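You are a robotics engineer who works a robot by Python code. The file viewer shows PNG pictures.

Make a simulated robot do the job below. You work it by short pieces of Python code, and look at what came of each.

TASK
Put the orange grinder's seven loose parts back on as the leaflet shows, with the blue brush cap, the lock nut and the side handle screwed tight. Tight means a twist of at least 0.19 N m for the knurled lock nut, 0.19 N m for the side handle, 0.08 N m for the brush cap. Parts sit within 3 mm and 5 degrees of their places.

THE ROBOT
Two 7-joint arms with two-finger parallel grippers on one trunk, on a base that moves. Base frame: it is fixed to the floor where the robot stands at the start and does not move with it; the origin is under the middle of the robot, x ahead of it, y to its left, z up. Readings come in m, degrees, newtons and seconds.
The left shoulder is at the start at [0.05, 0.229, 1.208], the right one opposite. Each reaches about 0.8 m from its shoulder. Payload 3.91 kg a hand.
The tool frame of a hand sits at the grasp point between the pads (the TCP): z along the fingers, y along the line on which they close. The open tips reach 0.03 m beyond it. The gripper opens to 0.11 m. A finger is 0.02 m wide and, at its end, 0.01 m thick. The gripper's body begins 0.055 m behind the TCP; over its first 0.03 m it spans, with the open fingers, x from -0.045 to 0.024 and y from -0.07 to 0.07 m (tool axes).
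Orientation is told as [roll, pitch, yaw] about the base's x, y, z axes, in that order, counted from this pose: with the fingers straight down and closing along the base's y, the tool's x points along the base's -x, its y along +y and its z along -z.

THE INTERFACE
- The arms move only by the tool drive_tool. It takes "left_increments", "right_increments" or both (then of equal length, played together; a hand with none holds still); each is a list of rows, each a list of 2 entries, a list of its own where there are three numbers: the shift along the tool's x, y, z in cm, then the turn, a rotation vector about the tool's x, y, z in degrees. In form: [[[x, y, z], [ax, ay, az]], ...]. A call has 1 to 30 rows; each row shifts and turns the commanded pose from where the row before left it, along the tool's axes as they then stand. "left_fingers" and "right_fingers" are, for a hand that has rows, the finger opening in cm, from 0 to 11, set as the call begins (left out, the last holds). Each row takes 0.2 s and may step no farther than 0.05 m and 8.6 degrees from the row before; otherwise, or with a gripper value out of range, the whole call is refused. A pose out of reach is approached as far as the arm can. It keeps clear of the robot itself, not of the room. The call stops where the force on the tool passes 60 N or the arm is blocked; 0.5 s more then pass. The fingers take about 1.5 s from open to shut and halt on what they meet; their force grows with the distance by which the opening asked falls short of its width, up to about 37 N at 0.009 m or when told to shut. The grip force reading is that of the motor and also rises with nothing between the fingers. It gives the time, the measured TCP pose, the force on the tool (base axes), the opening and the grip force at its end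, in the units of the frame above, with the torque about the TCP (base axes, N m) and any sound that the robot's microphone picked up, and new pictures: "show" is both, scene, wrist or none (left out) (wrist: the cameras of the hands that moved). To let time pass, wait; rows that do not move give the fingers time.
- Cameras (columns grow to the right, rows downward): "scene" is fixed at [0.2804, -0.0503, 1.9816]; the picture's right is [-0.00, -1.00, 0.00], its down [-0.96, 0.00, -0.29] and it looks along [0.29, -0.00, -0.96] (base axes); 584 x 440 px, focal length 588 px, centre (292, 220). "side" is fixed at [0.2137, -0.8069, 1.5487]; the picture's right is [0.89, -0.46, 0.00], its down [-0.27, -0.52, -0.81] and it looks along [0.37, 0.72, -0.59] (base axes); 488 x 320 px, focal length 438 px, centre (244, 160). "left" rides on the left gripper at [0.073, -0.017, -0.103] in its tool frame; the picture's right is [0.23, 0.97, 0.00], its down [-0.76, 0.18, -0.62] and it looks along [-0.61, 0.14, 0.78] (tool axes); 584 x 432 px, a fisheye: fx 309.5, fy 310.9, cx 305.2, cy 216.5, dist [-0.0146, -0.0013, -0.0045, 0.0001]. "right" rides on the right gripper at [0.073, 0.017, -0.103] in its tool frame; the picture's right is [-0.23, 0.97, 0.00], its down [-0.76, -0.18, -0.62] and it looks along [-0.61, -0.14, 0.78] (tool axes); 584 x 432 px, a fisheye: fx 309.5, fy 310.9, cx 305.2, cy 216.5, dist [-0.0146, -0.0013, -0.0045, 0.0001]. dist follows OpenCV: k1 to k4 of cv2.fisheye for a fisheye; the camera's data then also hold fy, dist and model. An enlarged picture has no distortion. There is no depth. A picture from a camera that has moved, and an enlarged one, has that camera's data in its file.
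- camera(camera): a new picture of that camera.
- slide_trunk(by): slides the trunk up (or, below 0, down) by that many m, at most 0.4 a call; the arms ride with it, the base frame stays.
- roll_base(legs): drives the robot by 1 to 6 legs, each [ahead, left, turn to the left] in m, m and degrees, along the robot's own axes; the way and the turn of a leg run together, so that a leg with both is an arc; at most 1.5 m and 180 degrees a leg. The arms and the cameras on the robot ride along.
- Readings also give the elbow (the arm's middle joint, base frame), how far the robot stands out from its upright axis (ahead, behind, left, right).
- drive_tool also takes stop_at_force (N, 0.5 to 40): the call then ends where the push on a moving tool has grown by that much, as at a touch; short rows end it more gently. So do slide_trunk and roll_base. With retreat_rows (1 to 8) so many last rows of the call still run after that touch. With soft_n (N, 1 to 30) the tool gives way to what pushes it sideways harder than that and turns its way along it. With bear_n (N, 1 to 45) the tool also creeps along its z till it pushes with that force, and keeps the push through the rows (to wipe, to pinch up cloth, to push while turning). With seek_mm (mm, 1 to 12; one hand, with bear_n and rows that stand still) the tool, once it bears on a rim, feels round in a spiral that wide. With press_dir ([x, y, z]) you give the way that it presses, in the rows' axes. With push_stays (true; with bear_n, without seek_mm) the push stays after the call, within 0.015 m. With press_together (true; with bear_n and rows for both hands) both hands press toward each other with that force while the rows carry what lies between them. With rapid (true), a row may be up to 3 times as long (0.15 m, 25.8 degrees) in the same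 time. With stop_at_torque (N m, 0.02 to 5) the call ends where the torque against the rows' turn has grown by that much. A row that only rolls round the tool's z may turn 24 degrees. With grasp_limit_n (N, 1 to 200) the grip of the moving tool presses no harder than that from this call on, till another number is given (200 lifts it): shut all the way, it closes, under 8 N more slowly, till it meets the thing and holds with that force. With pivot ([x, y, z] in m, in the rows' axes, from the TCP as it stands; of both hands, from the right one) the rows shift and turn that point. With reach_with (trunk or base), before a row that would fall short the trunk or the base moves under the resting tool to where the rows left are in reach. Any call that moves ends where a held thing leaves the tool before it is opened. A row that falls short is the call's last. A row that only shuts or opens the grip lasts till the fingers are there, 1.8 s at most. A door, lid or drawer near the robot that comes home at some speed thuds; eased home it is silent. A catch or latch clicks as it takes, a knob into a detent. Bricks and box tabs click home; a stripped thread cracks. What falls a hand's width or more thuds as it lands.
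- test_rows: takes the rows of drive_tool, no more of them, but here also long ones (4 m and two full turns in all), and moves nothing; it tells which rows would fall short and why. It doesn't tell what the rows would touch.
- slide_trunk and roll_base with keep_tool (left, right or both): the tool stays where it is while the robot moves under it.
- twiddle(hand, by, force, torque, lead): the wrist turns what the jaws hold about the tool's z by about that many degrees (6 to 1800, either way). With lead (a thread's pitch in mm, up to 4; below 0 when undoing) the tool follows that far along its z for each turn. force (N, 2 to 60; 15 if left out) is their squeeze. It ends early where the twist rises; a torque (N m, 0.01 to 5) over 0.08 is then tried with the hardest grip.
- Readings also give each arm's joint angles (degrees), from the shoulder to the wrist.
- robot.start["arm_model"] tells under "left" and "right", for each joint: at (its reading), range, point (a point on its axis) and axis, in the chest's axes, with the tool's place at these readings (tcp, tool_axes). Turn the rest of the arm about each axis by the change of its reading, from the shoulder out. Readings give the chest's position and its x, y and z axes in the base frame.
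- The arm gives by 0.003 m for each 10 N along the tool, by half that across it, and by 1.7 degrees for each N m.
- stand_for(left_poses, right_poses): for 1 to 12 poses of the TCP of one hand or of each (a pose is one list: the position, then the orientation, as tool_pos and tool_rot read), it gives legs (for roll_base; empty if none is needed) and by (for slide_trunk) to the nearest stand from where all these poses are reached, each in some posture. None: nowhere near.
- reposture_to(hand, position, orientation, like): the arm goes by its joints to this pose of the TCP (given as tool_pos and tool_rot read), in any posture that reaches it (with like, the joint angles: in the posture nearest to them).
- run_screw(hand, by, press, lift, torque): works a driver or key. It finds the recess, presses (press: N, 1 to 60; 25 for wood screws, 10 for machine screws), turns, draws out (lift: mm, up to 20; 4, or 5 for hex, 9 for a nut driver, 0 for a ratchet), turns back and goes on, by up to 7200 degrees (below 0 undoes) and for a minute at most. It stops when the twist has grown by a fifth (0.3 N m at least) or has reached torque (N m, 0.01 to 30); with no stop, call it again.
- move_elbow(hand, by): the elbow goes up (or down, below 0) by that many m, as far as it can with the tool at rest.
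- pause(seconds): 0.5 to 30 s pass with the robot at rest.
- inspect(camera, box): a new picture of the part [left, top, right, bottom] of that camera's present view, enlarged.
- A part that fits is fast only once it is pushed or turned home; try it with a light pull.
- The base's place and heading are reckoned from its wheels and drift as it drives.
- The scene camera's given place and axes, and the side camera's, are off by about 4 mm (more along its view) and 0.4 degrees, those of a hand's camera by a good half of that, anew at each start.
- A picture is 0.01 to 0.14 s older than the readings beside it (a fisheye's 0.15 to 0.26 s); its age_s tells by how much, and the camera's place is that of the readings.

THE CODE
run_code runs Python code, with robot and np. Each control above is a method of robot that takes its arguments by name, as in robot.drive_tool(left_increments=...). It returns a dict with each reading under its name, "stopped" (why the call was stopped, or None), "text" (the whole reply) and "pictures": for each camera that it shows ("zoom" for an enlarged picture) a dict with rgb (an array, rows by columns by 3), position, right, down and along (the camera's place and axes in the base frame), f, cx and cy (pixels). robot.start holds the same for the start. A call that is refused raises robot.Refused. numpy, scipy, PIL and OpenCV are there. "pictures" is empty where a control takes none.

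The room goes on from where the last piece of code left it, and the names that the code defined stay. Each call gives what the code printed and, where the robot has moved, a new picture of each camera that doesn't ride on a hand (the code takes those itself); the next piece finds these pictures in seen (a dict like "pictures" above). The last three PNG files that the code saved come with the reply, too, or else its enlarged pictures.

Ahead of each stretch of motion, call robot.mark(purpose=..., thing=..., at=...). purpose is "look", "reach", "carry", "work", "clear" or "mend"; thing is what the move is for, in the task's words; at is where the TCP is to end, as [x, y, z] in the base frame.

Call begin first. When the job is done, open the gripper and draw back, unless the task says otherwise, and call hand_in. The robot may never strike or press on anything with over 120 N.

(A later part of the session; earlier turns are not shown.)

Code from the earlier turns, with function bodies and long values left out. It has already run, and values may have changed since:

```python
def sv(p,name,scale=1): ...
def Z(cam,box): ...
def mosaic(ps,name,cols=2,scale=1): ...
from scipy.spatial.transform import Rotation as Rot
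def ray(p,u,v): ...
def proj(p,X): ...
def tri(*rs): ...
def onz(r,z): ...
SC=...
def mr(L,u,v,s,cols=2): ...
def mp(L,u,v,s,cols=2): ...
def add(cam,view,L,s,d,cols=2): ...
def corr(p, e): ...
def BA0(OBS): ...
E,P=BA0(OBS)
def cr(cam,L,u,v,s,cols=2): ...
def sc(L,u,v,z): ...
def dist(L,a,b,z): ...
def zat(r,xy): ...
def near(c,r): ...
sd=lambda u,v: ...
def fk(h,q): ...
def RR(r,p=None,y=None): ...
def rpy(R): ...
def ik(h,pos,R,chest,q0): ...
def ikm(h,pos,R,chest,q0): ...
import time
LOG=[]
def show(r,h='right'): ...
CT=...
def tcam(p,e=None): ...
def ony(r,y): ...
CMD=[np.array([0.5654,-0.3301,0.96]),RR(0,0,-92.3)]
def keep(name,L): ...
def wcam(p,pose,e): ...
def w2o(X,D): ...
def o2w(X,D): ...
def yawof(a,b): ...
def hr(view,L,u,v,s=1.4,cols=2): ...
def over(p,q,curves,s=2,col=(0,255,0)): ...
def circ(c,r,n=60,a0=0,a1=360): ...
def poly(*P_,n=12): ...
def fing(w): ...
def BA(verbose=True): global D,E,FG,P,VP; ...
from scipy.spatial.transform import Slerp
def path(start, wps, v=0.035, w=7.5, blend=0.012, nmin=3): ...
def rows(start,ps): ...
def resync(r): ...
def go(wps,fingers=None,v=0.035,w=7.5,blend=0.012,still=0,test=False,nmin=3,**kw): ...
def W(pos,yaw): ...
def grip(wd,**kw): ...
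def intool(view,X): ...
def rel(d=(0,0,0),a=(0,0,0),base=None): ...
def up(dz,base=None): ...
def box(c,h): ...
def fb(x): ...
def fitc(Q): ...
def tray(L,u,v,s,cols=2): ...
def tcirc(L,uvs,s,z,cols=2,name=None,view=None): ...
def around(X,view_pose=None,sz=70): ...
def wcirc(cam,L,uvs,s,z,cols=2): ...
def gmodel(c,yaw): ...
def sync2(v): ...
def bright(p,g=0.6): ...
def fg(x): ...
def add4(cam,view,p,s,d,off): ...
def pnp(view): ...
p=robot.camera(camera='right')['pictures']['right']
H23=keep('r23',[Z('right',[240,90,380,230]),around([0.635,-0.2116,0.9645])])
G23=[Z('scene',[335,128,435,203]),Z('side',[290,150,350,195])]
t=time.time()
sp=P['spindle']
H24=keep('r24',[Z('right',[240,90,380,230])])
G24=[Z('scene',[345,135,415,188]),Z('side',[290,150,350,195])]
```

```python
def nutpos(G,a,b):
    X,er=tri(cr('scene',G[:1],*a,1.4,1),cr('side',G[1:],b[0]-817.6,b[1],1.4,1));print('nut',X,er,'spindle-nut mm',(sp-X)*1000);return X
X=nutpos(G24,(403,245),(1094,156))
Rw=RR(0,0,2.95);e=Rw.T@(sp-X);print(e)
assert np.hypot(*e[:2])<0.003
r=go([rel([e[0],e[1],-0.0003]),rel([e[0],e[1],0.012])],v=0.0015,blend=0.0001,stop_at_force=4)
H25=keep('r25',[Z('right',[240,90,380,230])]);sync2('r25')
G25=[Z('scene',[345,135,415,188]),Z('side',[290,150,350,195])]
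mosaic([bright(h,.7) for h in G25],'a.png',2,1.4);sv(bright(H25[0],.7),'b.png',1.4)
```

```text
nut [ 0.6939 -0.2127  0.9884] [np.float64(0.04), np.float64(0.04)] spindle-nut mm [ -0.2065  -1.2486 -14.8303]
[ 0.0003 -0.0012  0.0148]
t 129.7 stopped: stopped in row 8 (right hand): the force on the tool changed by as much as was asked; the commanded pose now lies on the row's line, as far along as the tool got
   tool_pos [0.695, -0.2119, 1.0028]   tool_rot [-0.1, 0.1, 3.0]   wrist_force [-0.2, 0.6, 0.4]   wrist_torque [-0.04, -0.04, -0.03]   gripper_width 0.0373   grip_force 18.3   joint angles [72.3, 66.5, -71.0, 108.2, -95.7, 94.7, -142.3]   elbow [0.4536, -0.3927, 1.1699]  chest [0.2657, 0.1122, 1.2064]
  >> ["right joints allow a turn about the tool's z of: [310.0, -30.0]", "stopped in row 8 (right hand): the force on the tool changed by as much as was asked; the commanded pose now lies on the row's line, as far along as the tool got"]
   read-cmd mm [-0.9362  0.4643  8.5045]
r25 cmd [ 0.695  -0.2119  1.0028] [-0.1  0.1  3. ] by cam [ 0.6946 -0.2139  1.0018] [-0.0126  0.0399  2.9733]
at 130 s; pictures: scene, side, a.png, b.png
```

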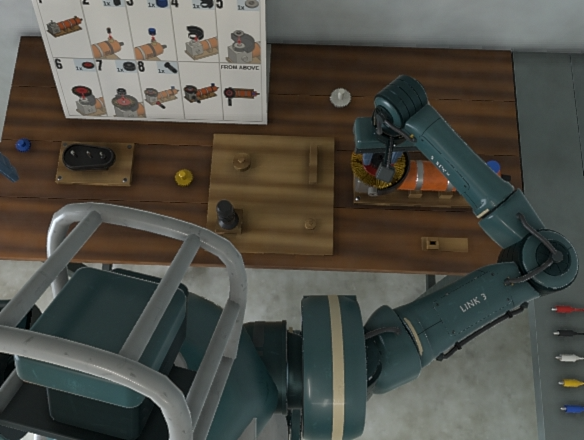

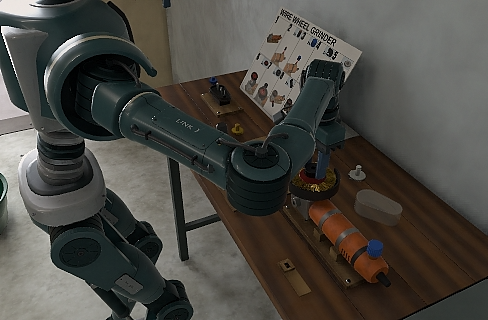

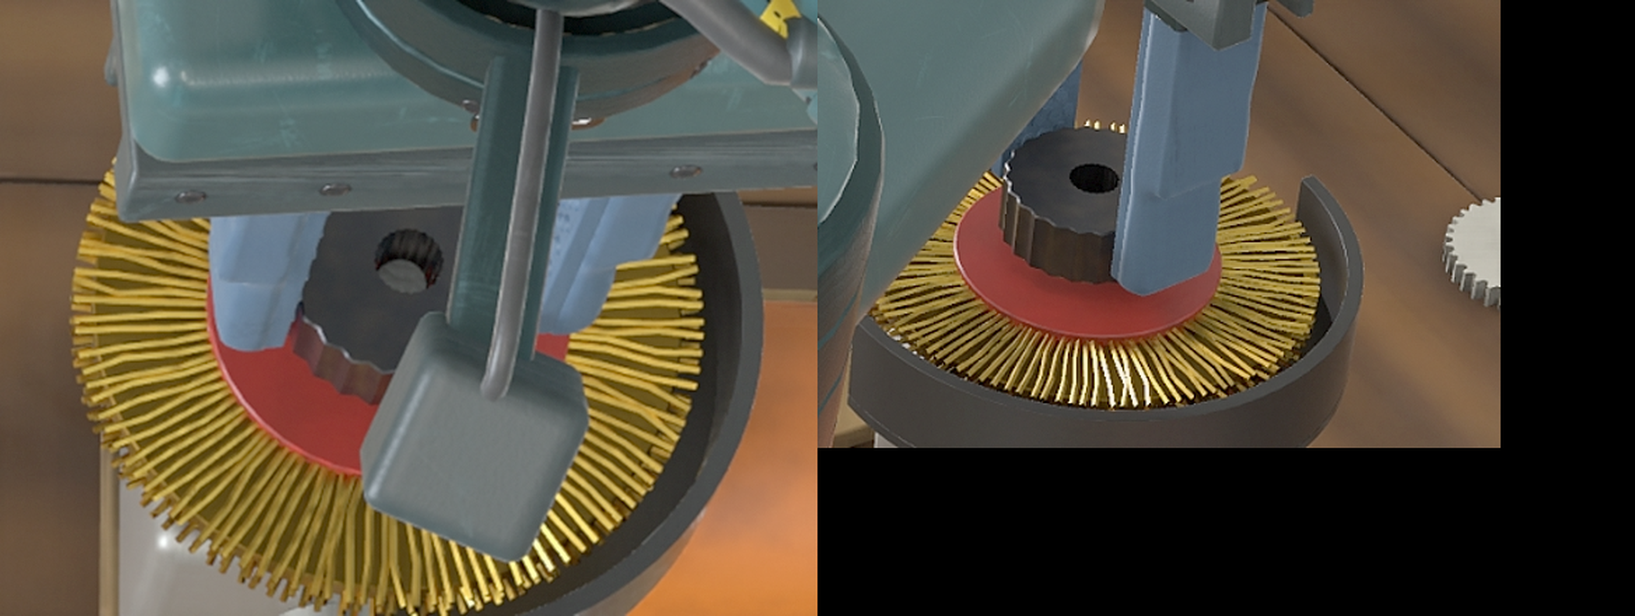

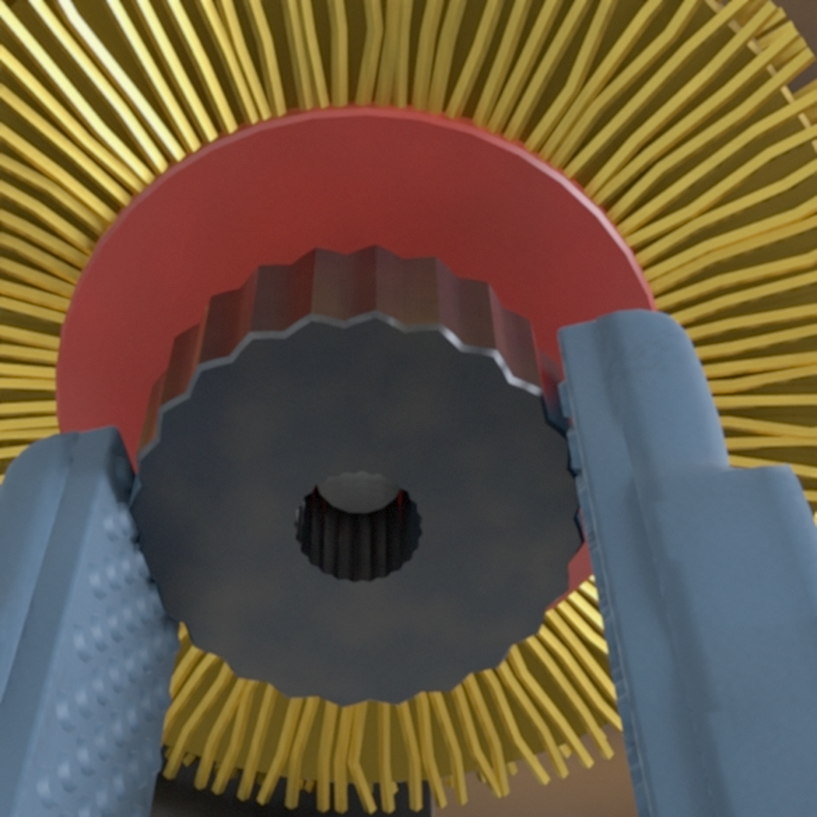

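```python
X25=nutpos(G25,(409,260),(1094,178))
robot.mark(purpose='work',thing='lock nut',at=list(up(-0.006)[0]))
r=robot.drive_tool(right_increments=[[[0,0,0],[0,0,15]]]*20,bear_n=3,stop_at_torque=0.15);show(r)
H26=keep('r26',[Z('right',[240,90,380,230])]);sync2('r26')
G26=[Z('scene',[345,135,415,188]),Z('side',[290,150,350,195])]
mosaic([bright(h,.7) for h in G26],'a.png',2,1.4);sv(bright(H26[0],.7),'b.png',1.4)
```

```text
nut [ 0.6933 -0.2143  0.9838] [np.float64(0.05), np.float64(0.05)] spindle-nut mm [  0.3568   0.3252 -10.1609]
t 134.1 stopped: None
   tool_pos [0.6943, -0.2123, 1.0006]   tool_rot [0.0, -0.1, 63.2]   wrist_force [0.6, 0.6, -0.2]   wrist_torque [0.02, -0.01, 0.09]   gripper_width 0.0373   grip_force 17.5   joint angles [61.3, 64.4, -57.4, 108.3, -99.5, 99.5, 156.8]   elbow [0.4549, -0.3874, 1.144]  chest [0.2658, 0.1121, 1.2064]
  >> ["right joints allow a turn about the tool's z of: [10.0, -330.0]"]
r26 cmd [ 0.6948 -0.2129  1.0023] [-0.0563  0.0699  2.9867] by cam [ 0.6944 -0.2138  1.0015] [ 0.1414 -0.1333 63.2082]
at 134 s; pictures: scene, side, a.png, b.png
```

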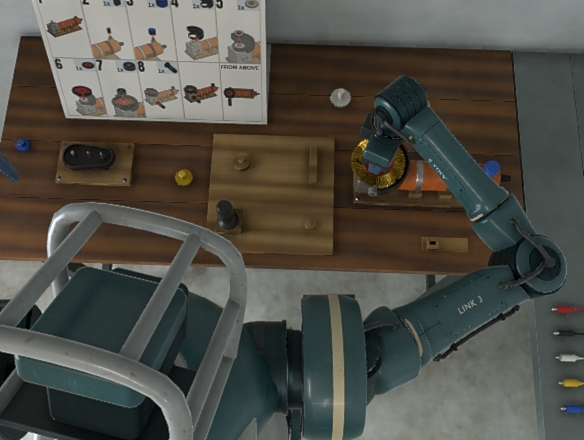

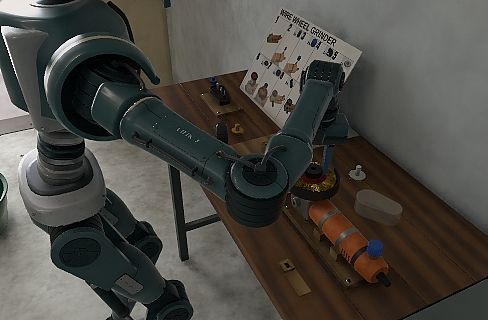

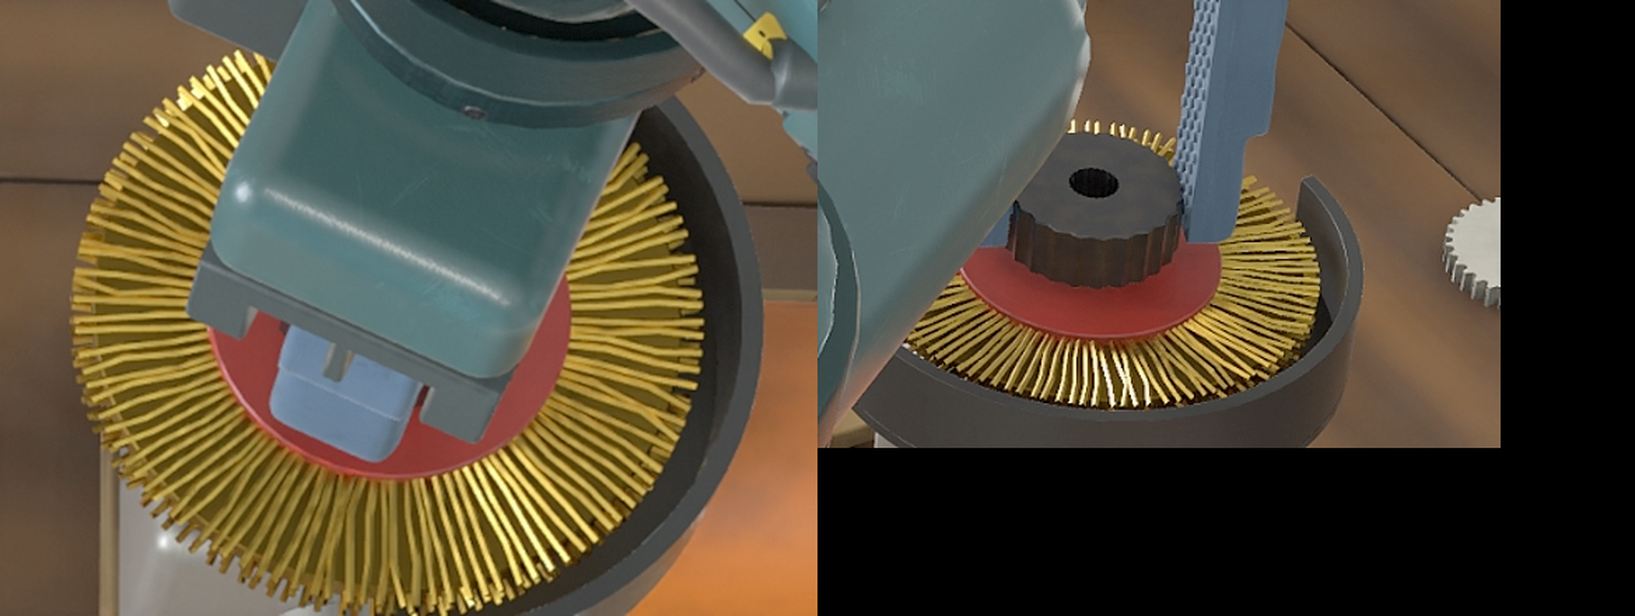

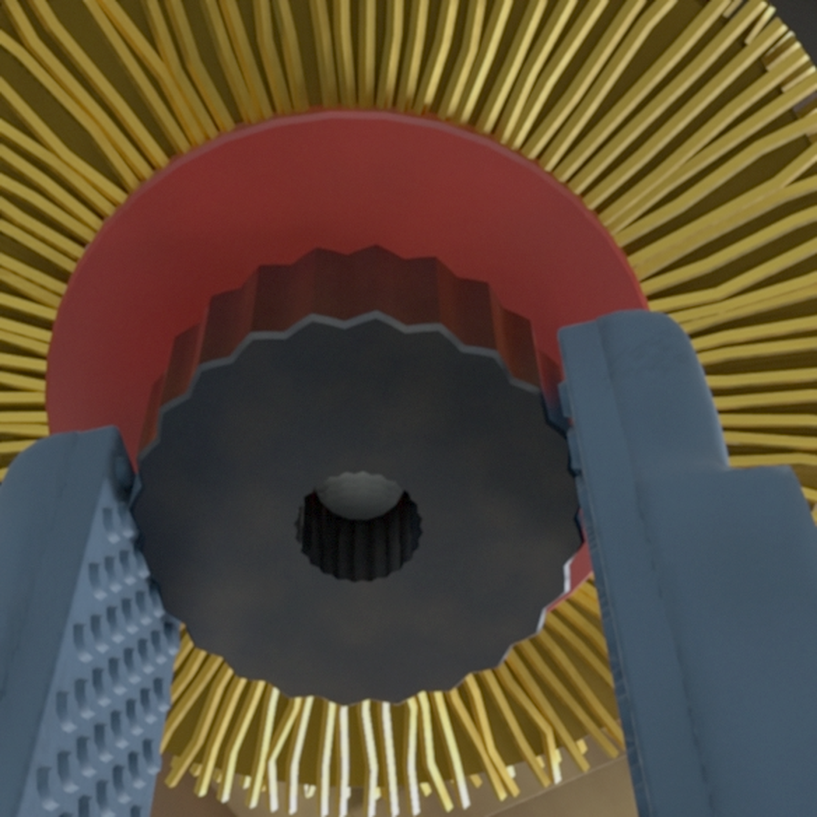

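```python
r=robot.twiddle(hand='right',by=1800,force=20,torque=0.28,lead=1.5);show(r)
H27=keep('r27',[Z('right',[240,90,380,230])]);sync2('r27')
G27=[Z('scene',[345,135,415,188]),Z('side',[290,150,350,195])]
mosaic([bright(h,.7) for h in G27],'a.png',2,1.4);sv(bright(H27[0],.7),'b.png',1.4)
```

```text
t 188.5 stopped: the twist at the wrist rose to the torque asked for
   tool_pos [0.6945, -0.2131, 0.9954]   tool_rot [-0.2, 0.6, -105.9]   wrist_force [-0.3, 0.2, -0.2]   wrist_torque [-0.04, -0.04, -0.01]   gripper_width 0.0575   grip_force 0.0   joint angles [55.4, 63.0, -50.9, 108.1, -101.7, 101.2, -35.1]   elbow [0.45, -0.387, 1.1313]  chest [0.2657, 0.1121, 1.2065]
  >> ['fingers rolled: 1123.0', 'strokes: 9', 'stopped: the twist at the wrist rose to the torque asked for']
r27 cmd [ 0.6943 -0.213   1.0011] [ 0.0707 -0.1166 63.2041] by cam [ 0.6954 -0.2143  0.9952] [  -0.177     0.5735 -105.8982]
at 189 s; pictures: scene, side, a.png, b.png
```

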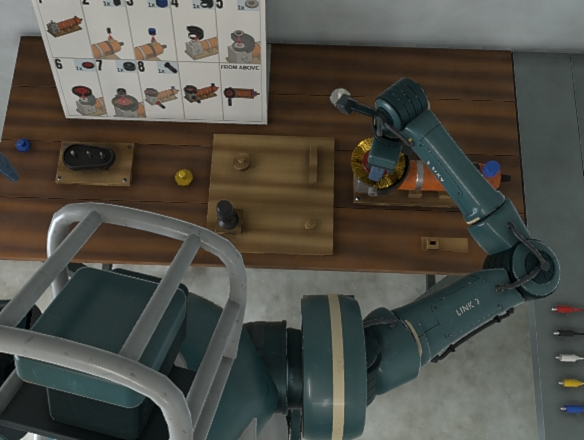

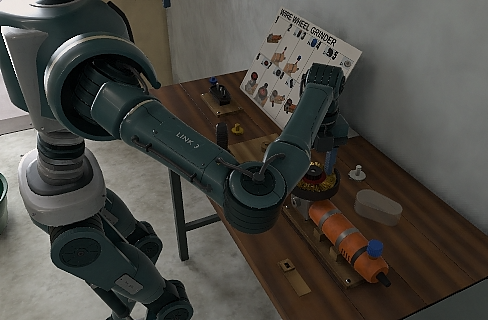

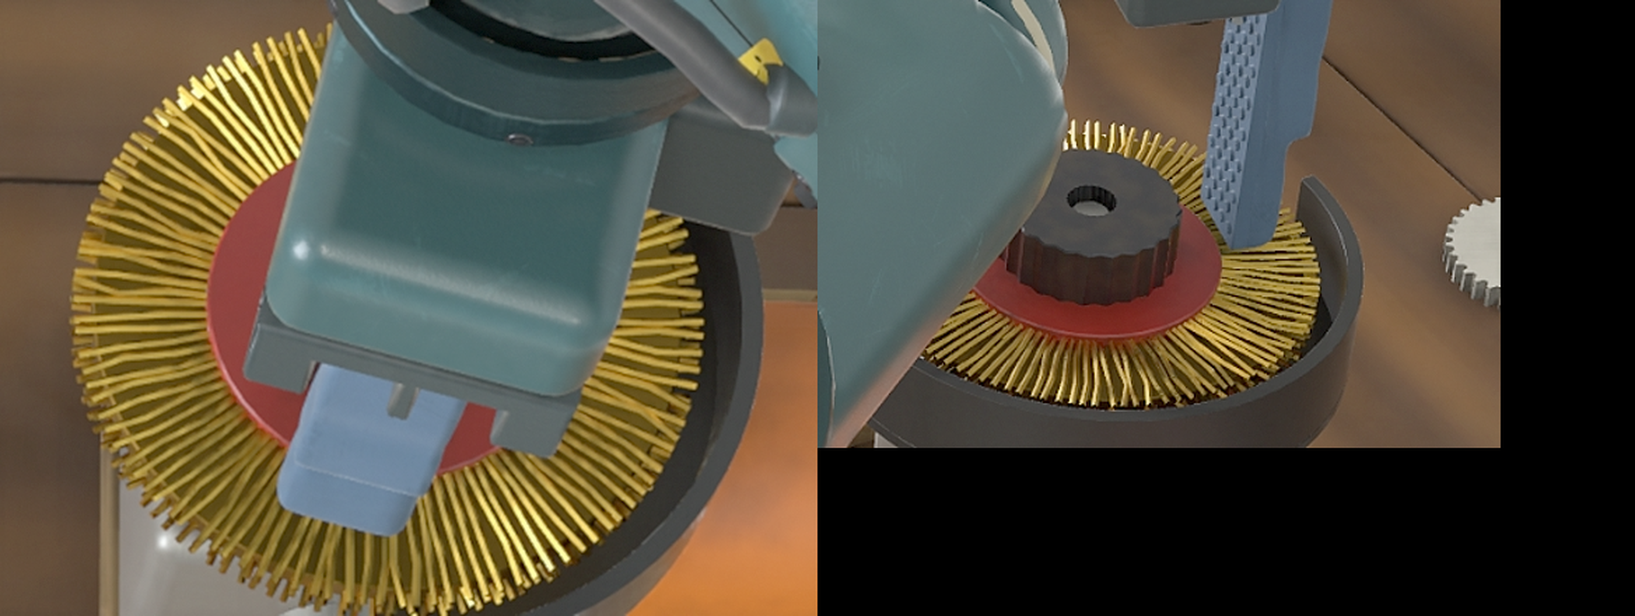

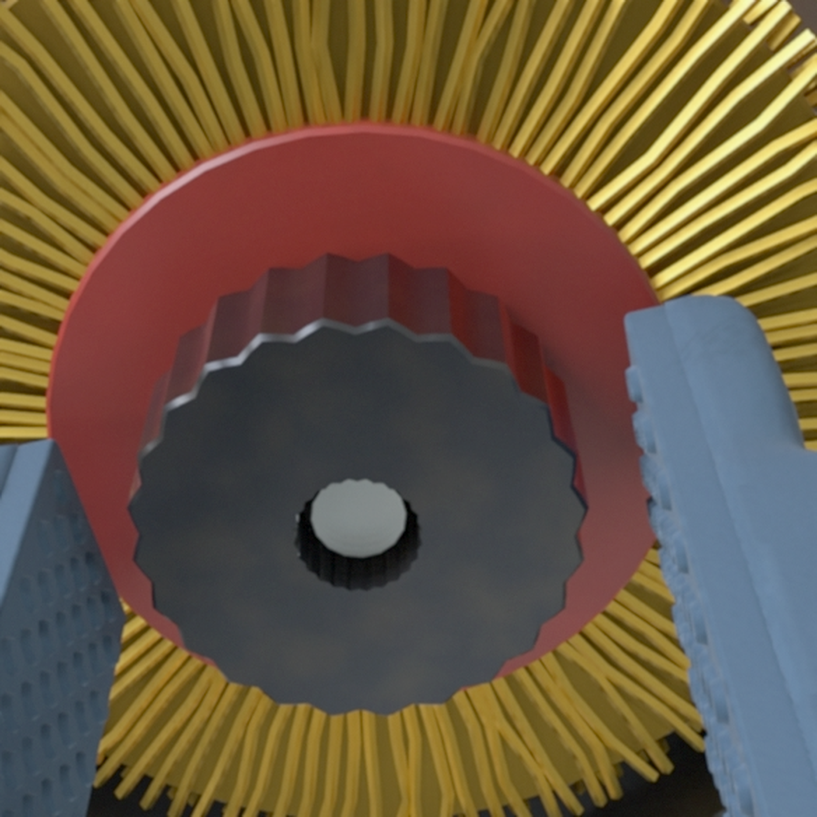

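```python
print('nut top',zat(cr('side',G27[1:],1092-817.6,200,1.4,1),sp))
te=Z('scene',[330,235,420,303]);hd=Z('side',[198,118,252,168])
hp=P['handle_top']
M=[circ([hp[0],hp[1],z],r_,40) for z,r_ in[(hp[2],.011),(hp[2]-.005,.014),(hp[2]-.02,.0155),(hp[2]-.03,.0155),(hp[2]-.05,.0155),(hp[2]-.09,.02)]]
mosaic([over(bright(SC[0],.6),corr(SC[0],E['side']),M,3.2)],'a.png',1)
mosaic([te],'b.png',1,1.4)
```

```text
nut top 0.9775093320055106
at 189 s; pictures: a.png, b.png
```

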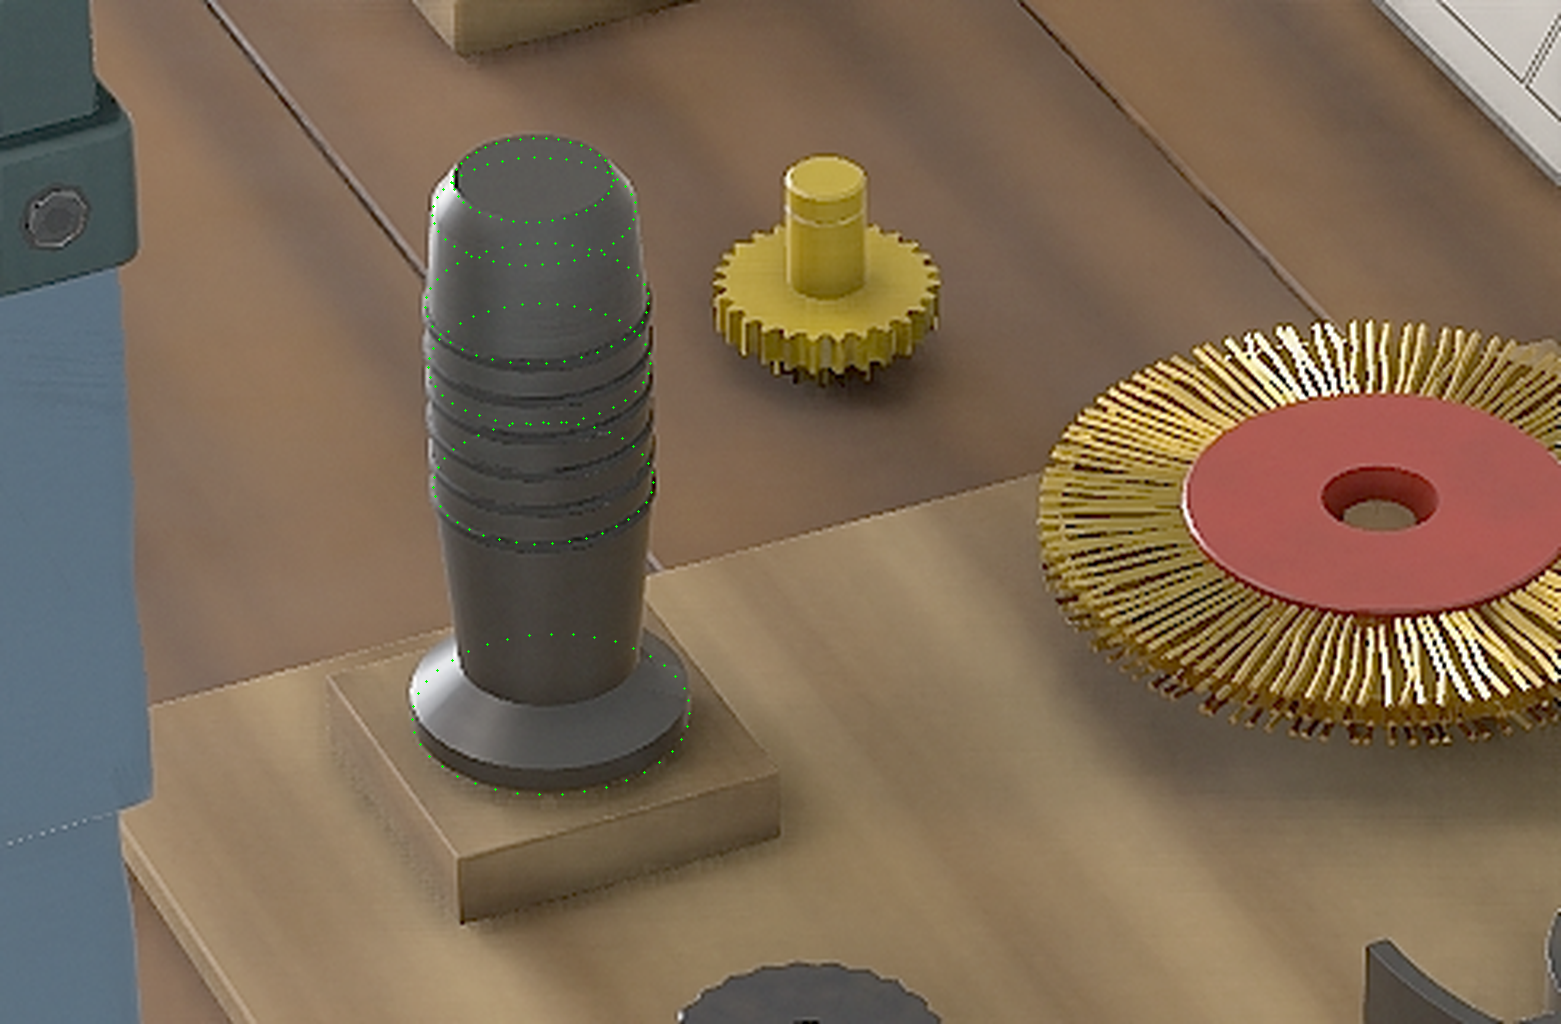

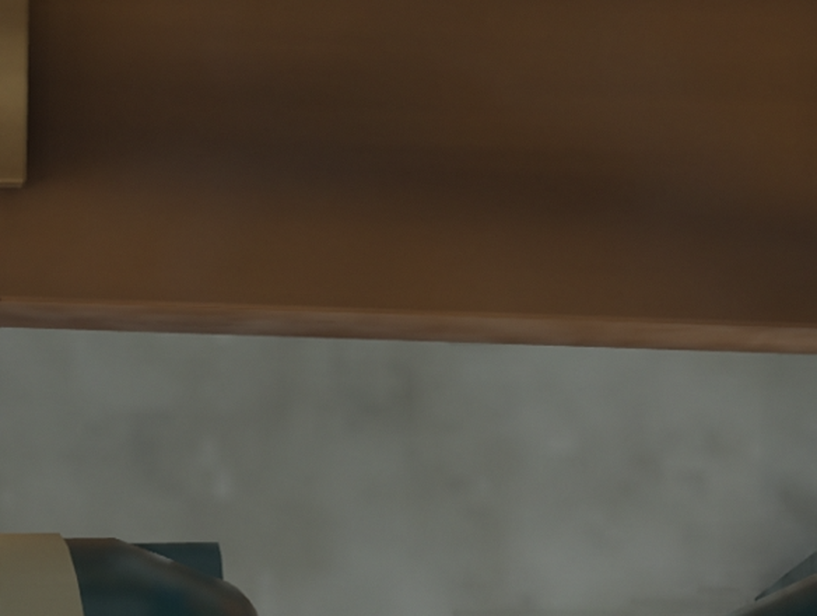

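```python
e1=onz(cr('scene',[te],0,300,1.4,1),0.8505);e2=onz(cr('scene',[te],815,326,1.4,1),0.8505);print(e1,e2,np.degrees(np.arctan2(e1[0]-e2[0],e1[1]-e2[1])))
print(yawof('bolt1','bolt2'),yawof('spindle','holder'),np.degrees(np.arctan2(*(P['spindle']-P['sidehole'])[1::-1])))
GY=-2.2;ax=np.array([np.cos(np.radians(GY)),np.sin(np.radians(GY)),0]);print('edge to boss',(P['sidehole']-e1)@ax)
def RH(roll=0):
    # tool z along the hole's axis; roll 0: tool x to the left
    z=ax;x=np.cross([0,0,1],z);R=np.stack([x,np.cross(z,x),z],1)
    return R@Rot.from_rotvec([0,0,roll],degrees=True).as_matrix()
ch=np.array(LOG[-1]['chest position'])
for dx in (0,-0.1,-0.2):
  for d in (0.087,0.13):
    for q0 in ([40,90,-70,120,-100,0,0.],[0,60,-40,120,-40,-60,0],[0,60,-40,120,-140,70,0]):
        q,e,m=ikm('right',P['sidehole']-d*ax,RH(),ch+[dx,0,0],np.array(q0));print(dx,d,q.round(0),round(e,1),round(m),(fk('right',q)[2][3]+ch+[dx,0,0]).round(3))
```

```text
[ 0.5161 -0.3031  0.8505] [ 0.5105 -0.3022  0.8505] 99.30990039691186
-2.1684422516840596 -2.2614658790574733 -2.3005958666091377
edge to boss 0.13204338915411376
0 0.087 [  42.   72. -126.  123.  -76.  -94. -137.] 0.0 21 [ 0.381 -0.407  1.118]
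0 0.087 [  -1.   75.  -77.  123.  -82.  -81. -139.] 0.0 21 [ 0.319 -0.411  1.107]
0 0.087 [ -52.   19.    7.  123. -141.  -19. -110.] 0.0 14 [ 0.097 -0.218  1.011]
0 0.13 [  34.   73. -124.  125.  -82.  -98. -138.] 0.0 17 [ 0.365 -0.409  1.113]
0 0.13 [ -19.   75.  -65.  125.  -89.  -84. -139.] 0.0 19 [ 0.291 -0.411  1.109]
0 0.13 [ -61.   20.    7.  125. -144.  -27. -107.] 0.0 5 [ 0.071 -0.224  1.047]
-0.1 0.087 [  45.   69. -110.  116.  -65.  -79. -137.] 0.0 28 [ 0.3   -0.4    1.112]
-0.1 0.087 [  14.   70.  -75.  116.  -70.  -69. -141.] 0.0 28 [ 0.251 -0.401  1.087]
-0.1 0.087 [ -31.   15.    7.  116. -132.   -5. -122.] 0.0 28 [ 0.077 -0.199  0.941]
-0.1 0.13 [  54.   69. -129.  120.  -67.  -89. -136.] 0.0 18 [ 0.311 -0.4    1.122]
-0.1 0.13 [   8.   72.  -75.  120.  -75.  -74. -141.] 0.0 24 [ 0.236 -0.406  1.095]
-0.1 0.13 [ -40.   16.    7.  120. -139.  -10. -114.] 0.0 24 [ 0.039 -0.205  0.966]
-0.2 0.087 [  -7.   40.  -21.  103.  -74.  -28. -159.] 0.0 13 [ 0.104 -0.313  0.966]
-0.2 0.087 [  33.   62.  -81.  103.  -61.  -60. -141.] 0.0 31 [ 0.208 -0.381  1.072]
-0.2 0.087 [ -11.   10.    7.  103. -127.    4. -132.] 0.0 33 [ 0.076 -0.173  0.904]
-0.2 0.13 [   7.   62.  -55.  109.  -69.  -55. -146.] 0.0 26 [ 0.147 -0.383  1.049]
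-0.2 0.13 [  27.   66.  -80.  109.  -64.  -64. -141.] 0.0 31 [ 0.185 -0.391  1.078]
-0.2 0.13 [ -20.   11.    7.  109. -125.    1. -132.] 0.0 34 [ 0.032 -0.18   0.914]
at 189 s; pictures: none, as the robot has not moved
```

```python
print('edge to boss',(P['sidehole']-e2)@ax)
tg=W([hp[0],hp[1],hp[2]-0.0015],-70)
robot.mark(purpose='reach',thing='side handle',at=list(tg[0]))
wps=[up(0.045),(np.r_[tg[0][:2]+[0.005,-0.02],1.04],tg[1]),up(0.05,tg),tg]
go(wps,test=True,v=0.03,blend=0.008)
r=go(wps,fingers=5.0,v=0.03,blend=0.008)
H28=keep('r28',[Z('right',[235,100,385,250])]);sync2('r28')
p=robot.camera(camera='right')['pictures']['right']
G28=[Z('scene',[185,170,275,238]),Z('side',[285,150,355,200])]
mosaic([bright(h,.7) for h in H28+[p]+G28],'a.png',2,1.4)
```

```text
edge to boss 0.1377594319202581
16 every row is in reach
t 192.3 stopped: None
   tool_pos [0.6097, 0.0708, 0.9573]   tool_rot [-0.2, -0.1, -69.5]   wrist_force [-0.2, 0.4, 0.2]   wrist_torque [0.02, 0.01, 0.01]   gripper_width 0.05   grip_force 0.2   joint angles [75.7, 25.1, -87.1, 117.0, -102.9, 93.1, -19.0]   elbow [0.6005, -0.23, 1.1345]  chest [0.2656, 0.1122, 1.2066]
  >> ["right joints allow a turn about the tool's z of: [200.0, -150.0]"]
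   read-cmd mm [-1.3519 -0.2281 -1.4912]
r28 cmd [0.6111 0.071  0.9588] [  0.       0.     -69.9636] by cam [0.6102 0.0711 0.9579] [ -0.103   -0.0593 -69.4784]
at 192 s; pictures: scene, side, a.png
```

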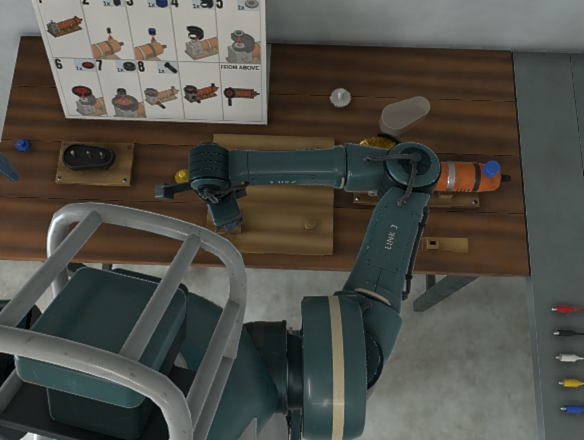

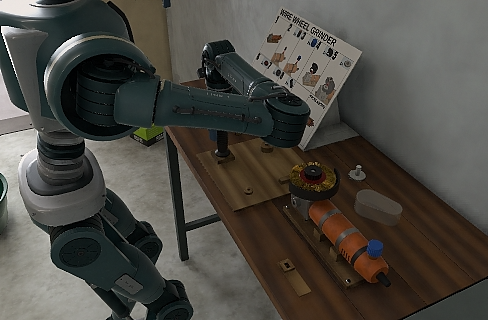

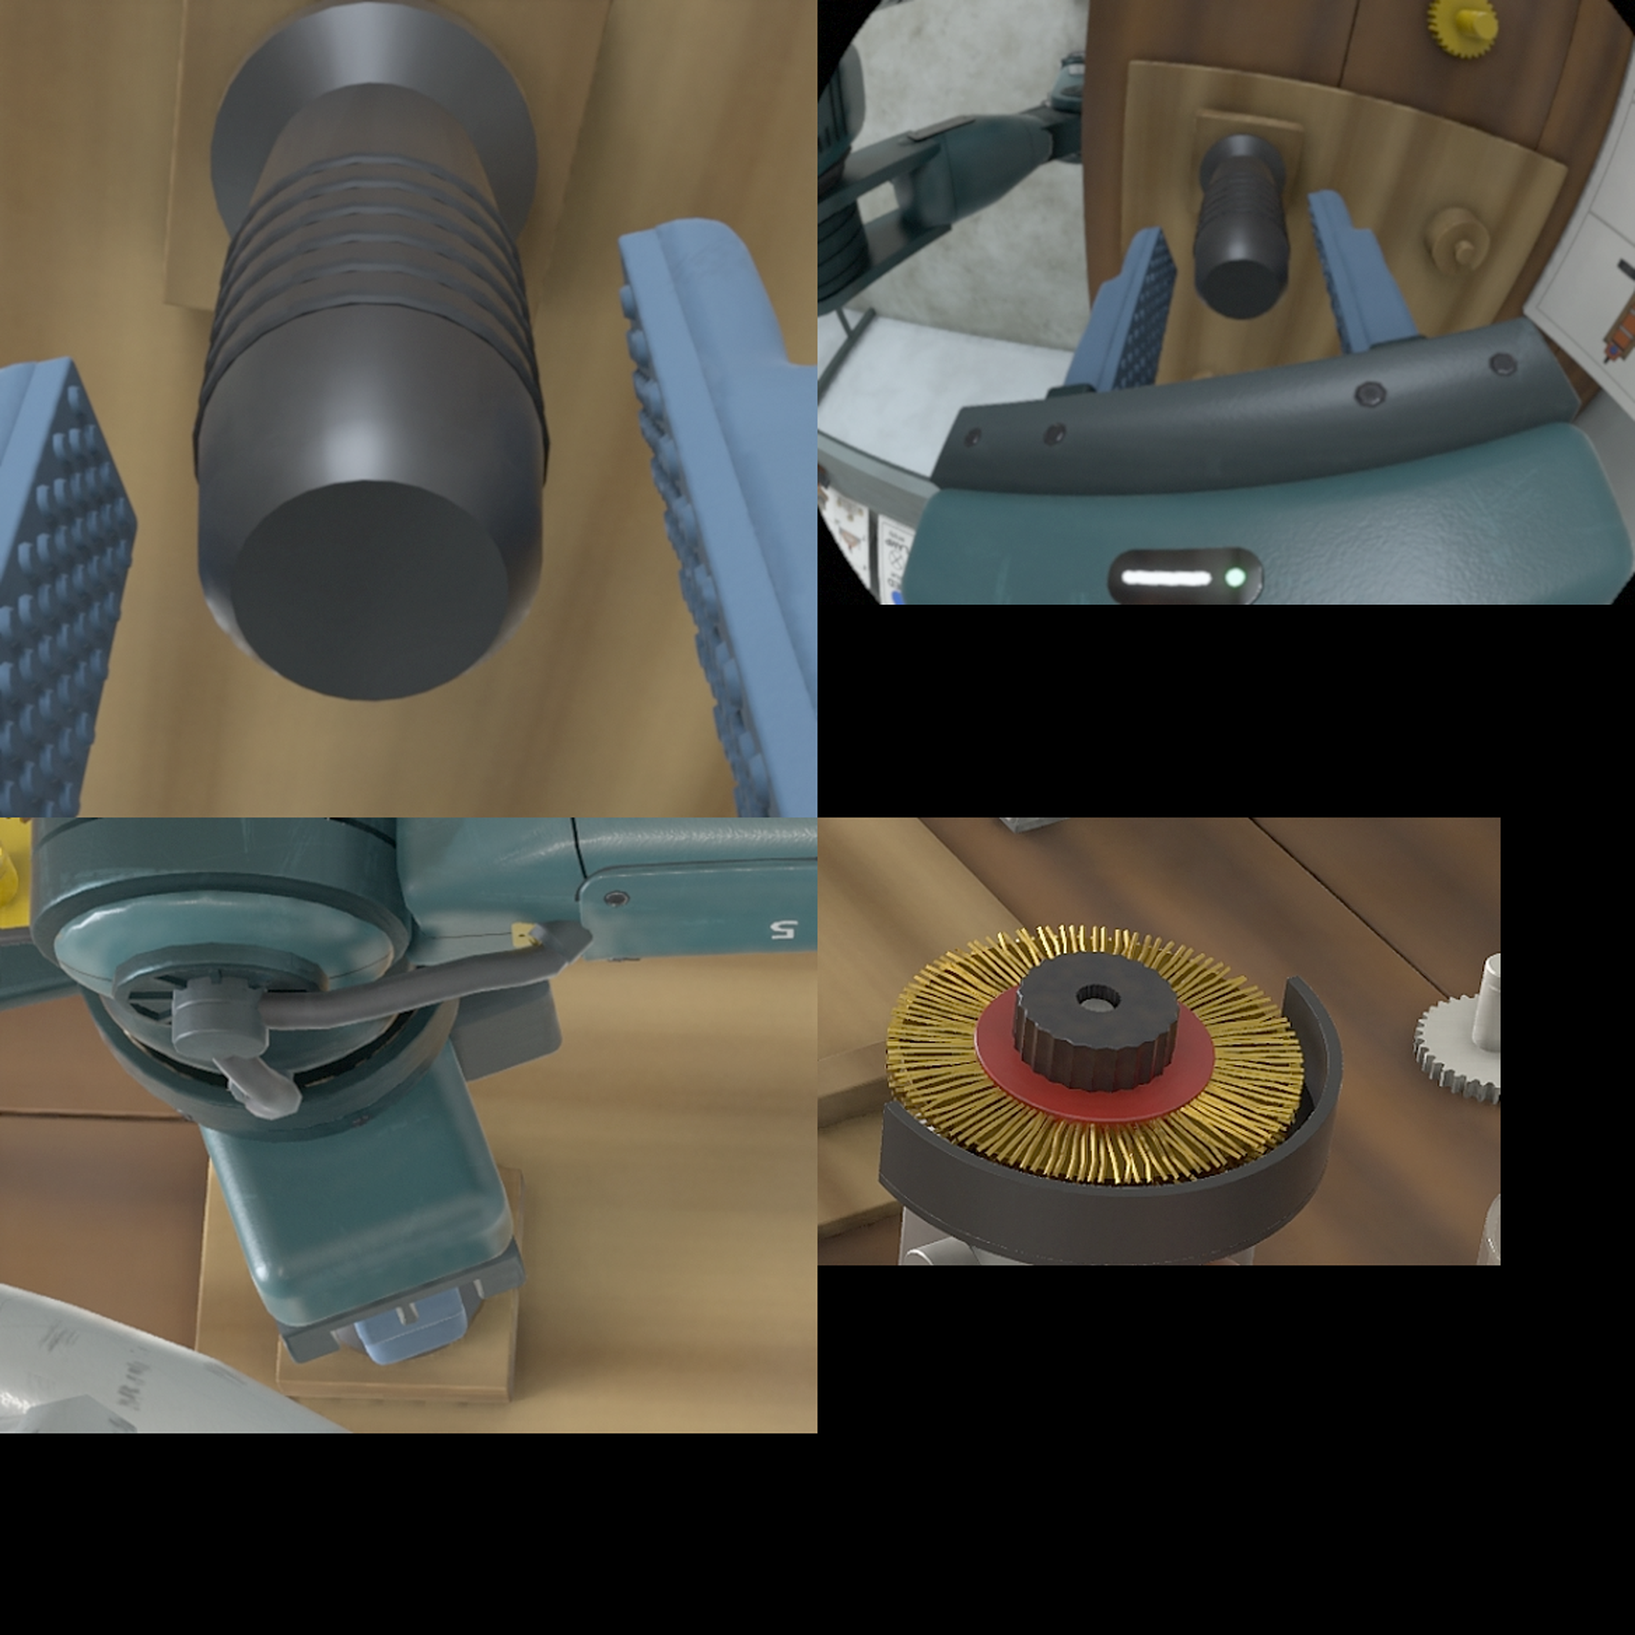

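```python
tcirc(H28,[(370,480),(372,701),(233,590),(508,590),(273,512),(468,513),(274,668),(469,668)],1.4,-0.0027,name='handle_top',view='r28')
add('right','r28',H28,1.4,{'hblockNR':(165,302)})
pnp('r28');ht=intool('r28',P['handle_top']);print(ht,VP['r28'][1].T@[0,0,-1])
tcirc(H28,[(370,480),(372,701),(233,590),(508,590),(273,512),(468,513),(274,668),(469,668)],1.4,ht[2])
tcirc(H28,[(211,160),(538,160),(372,6),(258,52),(490,52),(228,232),(522,230)],1.4,ht[2]+0.0855)
qs=np.array(LOG[-1]['right_joint angles'])
qa,_=ik('right',CMD[0]+[0,0,0.06],CMD[1],ch,qs)
for zz in (0.90,0.96):
  pe=P['sidehole']-0.135*ax;pe[2]=zz
  qb,e,m=ikm('right',pe,RH(),ch,np.array([40,90,-70,120,-100,0,0.]));print(qa.round(),qb.round(),e,m)
  for s_ in np.linspace(0,1,11):
    q=qa+(qb-qa)*s_;t,R,ps=fk('right',q);t=t+ch
    print(round(s_,1),t.round(3),'tip',(t+R[:,2]*.1).round(3),'cam',(t+R@CT['position']).round(3),'y.z',R[2,1].round(2),'z',R[:,2].round(2))
```

```text
centre [-1.9958  0.4005] r 11.16010017711715 err [ 0.02  0.05 -0.01 -0.03  0.03 -0.02 -0.06  0.02]
r28 [0.6085 0.0702 0.9563] [ -0.3178  -0.2103 -69.5038] max res 2.8
[-0.0006  0.001  -0.004 ] [0.0037 0.0055 1.    ]
centre [-1.0529  0.6299] r 11.018761284011399 err [ 0.02  0.05 -0.01 -0.03  0.03 -0.02 -0.06  0.02]
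centre [-0.7342  0.9014] r 19.949809925317126 err [ 0.04  0.07 -0.07  0.04  0.01 -0.04 -0.04]
[ 82.  24. -81. 118. -94.  98. -18.] [  30.   74. -121.  125.  -83.  -98. -138.] 0.004630086795743577 17.12323950624716
0.0 [0.61  0.071 1.018] tip [0.61  0.071 0.918] cam [0.601 0.146 1.12 ] y.z -0.0 z [-0. -0. -1.]
0.1 [0.592 0.098 0.977] tip [0.579 0.125 0.881] cam [0.588 0.141 1.097] y.z 0.01 z [-0.13  0.27 -0.96]
0.2 [0.577 0.121 0.951] tip [0.557 0.173 0.868] cam [0.577 0.126 1.078] y.z 0.11 z [-0.2   0.52 -0.83]
0.3 [0.57  0.134 0.936] tip [0.553 0.207 0.87 ] cam [0.566 0.104 1.06 ] y.z 0.27 z [-0.17  0.73 -0.66]
0.4 [0.572 0.134 0.927] tip [0.567 0.222 0.88 ] cam [0.554 0.076 1.039] y.z 0.43 z [-0.05  0.88 -0.47]
0.5 [0.581 0.117 0.92 ] tip [0.595 0.211 0.89 ] cam [0.539 0.045 1.017] y.z 0.57 z [ 0.15  0.94 -0.3 ]
0.6 [0.591 0.08  0.911] tip [0.63  0.171 0.893] cam [0.52  0.013 0.993] y.z 0.68 z [ 0.39  0.9  -0.18]
0.7 [0.595 0.025 0.901] tip [0.658 0.102 0.891] cam [ 0.497 -0.019  0.969] y.z 0.78 z [ 0.63  0.77 -0.1 ]
0.8 [ 0.586 -0.045  0.892] tip [0.67  0.009 0.885] cam [ 0.472 -0.052  0.948] y.z 0.88 z [ 0.84  0.54 -0.06]
0.9 [ 0.561 -0.125  0.889] tip [ 0.657 -0.099  0.885] cam [ 0.446 -0.088  0.929] y.z 0.96 z [ 0.96  0.26 -0.04]
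1.0 [ 0.517 -0.207  0.9  ] tip [ 0.617 -0.211  0.9  ] cam [ 0.417 -0.13   0.917] y.z 1.0 z [ 1.   -0.04  0.  ]
[ 82.  24. -81. 118. -94.  98. -18.] [  31.   84. -120.  137.  -86.  -93. -142.] 0.0005733216017055839 6.855006014147278
0.0 [0.61  0.071 1.018] tip [0.61  0.071 0.918] cam [0.601 0.146 1.12 ] y.z -0.0 z [-0. -0. -1.]
0.1 [0.59  0.092 0.978] tip [0.578 0.118 0.882] cam [0.584 0.135 1.098] y.z 0.01 z [-0.12  0.26 -0.96]
0.2 [0.572 0.109 0.954] tip [0.553 0.16  0.87 ] cam [0.569 0.116 1.081] y.z 0.13 z [-0.19  0.51 -0.84]
0.3 [0.56  0.119 0.943] tip [0.543 0.191 0.876] cam [0.553 0.09  1.067] y.z 0.29 z [-0.17  0.72 -0.67]
0.4 [0.557 0.117 0.94 ] tip [0.55  0.205 0.892] cam [0.537 0.06  1.052] y.z 0.46 z [-0.06  0.87 -0.48]
0.5 [0.561 0.101 0.941] tip [0.573 0.195 0.91 ] cam [0.518 0.028 1.037] y.z 0.6 z [ 0.12  0.94 -0.31]
0.6 [0.569 0.067 0.942] tip [0.605 0.158 0.925] cam [ 0.498 -0.003  1.021] y.z 0.72 z [ 0.36  0.92 -0.17]
0.7 [0.575 0.015 0.942] tip [0.636 0.094 0.933] cam [ 0.476 -0.032  1.007] y.z 0.81 z [ 0.61  0.79 -0.08]
0.8 [ 0.572 -0.051  0.941] tip [0.654 0.006 0.937] cam [ 0.456 -0.061  0.994] y.z 0.89 z [ 0.82  0.57 -0.04]
0.9 [ 0.553 -0.128  0.946] tip [ 0.649 -0.1    0.943] cam [ 0.436 -0.093  0.983] y.z 0.97 z [ 0.96  0.28 -0.03]
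1.0 [ 0.517 -0.207  0.96 ] tip [ 0.617 -0.211  0.96 ] cam [ 0.417 -0.13   0.977] y.z 1.0 z [ 1.   -0.04  0.  ]
at 192 s; pictures: none, as the robot has not moved
```

```python
pe=P['sidehole']-0.14*ax
for roll in (0,60,120):
  for zmid in (0.97,1.02):
    Rb=RH(roll);sl=Slerp([0,1],Rot.from_matrix([CMD[1],Rb]))
    wps=[up(0.06),(np.array([0.57,-0.08,zmid]),sl(0.55).as_matrix()),(pe,Rb)]
    print(roll,zmid);go(wps,test=True)
```

```text
0 0.97
17 right hand would fall short: row 7, 8, 9, 10, 11, 12, 13, 14, 15, 16, 17 (row 7: joint 4 at its end (1 is at the shoulder); short by 0.017 m and 5.0 degrees; another posture of the arm reaches the last pose; with reach_with the robot looks for a place from which the rows are in reach)
0 1.02
17 right hand would fall short: row 7, 8, 9, 10, 11, 12, 13, 14, 15, 16, 17 (row 7: joint 4 at its end (1 is at the shoulder); short by 0.017 m and 6.0 degrees; another posture of the arm reaches the last pose; with reach_with the robot looks for a place from which the rows are in reach)
60 0.97
20 right hand would fall short: row 7, 8, 9, 10, 11, 12, 13, 14, 15, 16, 17, 18, 19, 20 (row 7: joint 4 at its end (1 is at the shoulder); short by 0.005 m and 2.0 degrees; another posture of the arm reaches the last pose; with reach_with the robot looks for a place from which the rows are in reach)
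60 1.02
20 right hand would fall short: row 7, 8, 9, 10, 11, 12, 13, 14, 15, 16, 17, 18, 19, 20 (row 7: joint 4 at its end (1 is at the shoulder); short by 0.006 m and 2.0 degrees; another posture of the arm reaches the last pose; with reach_with the robot looks for a place from which the rows are in reach)
120 0.97
25 right hand would fall short: row 9, 10, 11, 12, 13, 14, 15, 16, 17, 18, 19, 20, 21 (row 9: joint 4 at its end (1 is at the shoulder); short by 0.008 m and 4.0 degrees; another posture of the arm reaches the last pose; with reach_with the robot looks for a place from which the rows are in reach)
120 1.02
25 right hand would fall short: row 9, 10, 11, 12, 13, 14, 15, 16, 17, 18, 19, 20 (row 9: joint 4 at its end (1 is at the shoulder); short by 0.01 m and 6.0 degrees; another posture of the arm reaches the last pose; with reach_with the robot looks for a place from which the rows are in reach)
at 192 s; pictures: scene, side
```

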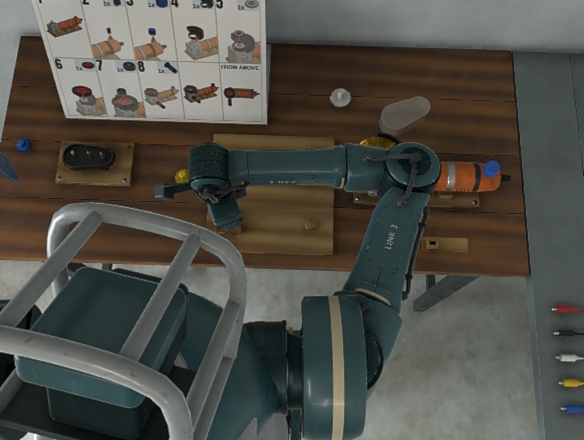

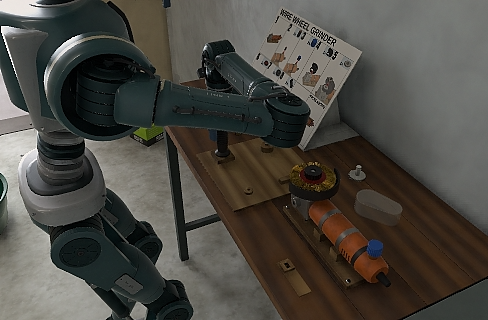

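```python
for dx,dy in ((-0.2,0),):
  c2=ch+[dx,dy,0]
  pe=P['sidehole']-0.15*ax;pe[2]=0.92
  qb,e,m=ikm('right',pe,RH(),c2,np.array([33,62,-81,103,-61,-60,-141.]));print(qa.round(),qb.round(),e,m)
  for s_ in np.linspace(0,1,11):
    q=qa+(qb-qa)*s_;t,R,ps=fk('right',q);t=t+c2
    print(round(s_,1),t.round(3),'tip',(t+R[:,2]*.1).round(3),'cam',(t+R@CT['position']).round(3),'y.z',R[2,1].round(2),'z',R[:,2].round(2))
```

```text
[ 82.  24. -81. 118. -94.  98. -18.] [  36.   70.  -92.  116.  -62.  -69. -142.] 8.406506058535542e-05 27.912761204256086
0.0 [0.41  0.071 1.018] tip [0.41  0.071 0.918] cam [0.401 0.146 1.12 ] y.z -0.0 z [-0. -0. -1.]
0.1 [0.398 0.098 0.994] tip [0.385 0.124 0.898] cam [0.394 0.141 1.114] y.z 0.0 z [-0.13  0.26 -0.96]
0.2 [0.394 0.121 0.983] tip [0.375 0.172 0.899] cam [0.394 0.128 1.11 ] y.z 0.11 z [-0.19  0.51 -0.84]
0.3 [0.402 0.135 0.981] tip [0.385 0.208 0.914] cam [0.398 0.107 1.105] y.z 0.27 z [-0.17  0.72 -0.67]
0.4 [0.422 0.137 0.981] tip [0.418 0.224 0.933] cam [0.403 0.081 1.094] y.z 0.44 z [-0.04  0.87 -0.49]
0.5 [0.451 0.121 0.98 ] tip [0.466 0.215 0.948] cam [0.408 0.052 1.078] y.z 0.58 z [ 0.15  0.93 -0.32]
0.6 [0.483 0.087 0.974] tip [0.522 0.177 0.955] cam [0.41  0.021 1.056] y.z 0.7 z [ 0.39  0.9  -0.19]
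0.7 [0.511 0.033 0.962] tip [0.574 0.109 0.951] cam [ 0.411 -0.01   1.029] y.z 0.8 z [ 0.63  0.77 -0.11]
0.8 [ 0.526 -0.038  0.946] tip [0.61  0.017 0.94 ] cam [ 0.411 -0.044  0.999] y.z 0.89 z [ 0.83  0.55 -0.06]
0.9 [ 0.524 -0.12   0.93 ] tip [ 0.621 -0.093  0.927] cam [ 0.409 -0.083  0.968] y.z 0.97 z [ 0.96  0.27 -0.03]
1.0 [ 0.502 -0.206  0.92 ] tip [ 0.602 -0.21   0.92 ] cam [ 0.402 -0.13   0.937] y.z 1.0 z [ 1.   -0.04  0.  ]
at 192 s; pictures: none, as the robot has not moved
```

```python
r=go([rel([-0.0009,0.00075,-0.002],[-0.25,0.2,0])],fingers=0,grasp_limit_n=200,nmin=1,still=5)
assert 0.025<r['right_gripper_width']<0.036
hb=[235,85,385,235]
h0=Z('right',hb)
robot.mark(purpose='carry',thing='side handle',at=list(P['sidehole']-0.093*ax))
r=go([up(0.06)],v=0.025)
h1=Z('right',hb)
assert r['stopped'] is None
g=Z('side',[190,115,260,165])
r=robot.roll_base(legs=[[-0.2,0,0]]);show(r);resync(r)
mosaic([bright(h,.7) for h in (h0,h1,g,Z('right',hb))],'a.png',2,1.4)
```

```text
t 193.9 stopped: None
   tool_pos [0.6123, 0.0713, 0.9605]   tool_rot [0.1, 0.4, -69.5]   wrist_force [-0.2, 0.5, 0.7]   wrist_torque [-0.04, 0.01, -0.01]   gripper_width 0.0285   grip_force 37.4   joint angles [75.8, 25.5, -86.6, 117.1, -102.6, 92.9, -19.3]   elbow [0.5977, -0.2308, 1.1365]  chest [0.2657, 0.1121, 1.2066]
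  >> ["right joints allow a turn about the tool's z of: [200.0, -150.0]"]
   read-cmd mm [1.3119 0.9235 0.8986]
t 195.3 stopped: None
   tool_pos [0.6105, 0.069, 1.0204]   tool_rot [0.1, 0.4, -69.5]   wrist_force [0.6, 0.2, -0.9]   wrist_torque [0.04, -0.03, 0.02]   gripper_width 0.0285   grip_force 37.4   joint angles [81.6, 25.2, -80.8, 118.5, -94.0, 98.2, -17.8]   elbow [0.6031, -0.2258, 1.1686]  chest [0.2657, 0.1122, 1.2066]
  >> ["right joints allow a turn about the tool's z of: [190.0, -150.0]"]
   read-cmd mm [-0.4881 -1.3765  0.7986]
t 197.2 stopped: None
   tool_pos [0.4076, 0.0681, 1.0221]   tool_rot [0.2, 0.3, -69.6]   wrist_force [-0.6, 1.1, -1.5]   wrist_torque [0.01, -0.01, 0.0]   gripper_width 0.0285   grip_force 37.5   joint angles [81.6, 25.2, -80.8, 118.7, -94.2, 98.2, -17.6]   elbow [0.4018, -0.2313, 1.1687]  chest [0.0632, 0.1113, 1.2067]
at 197 s; pictures: scene, side, a.png
```

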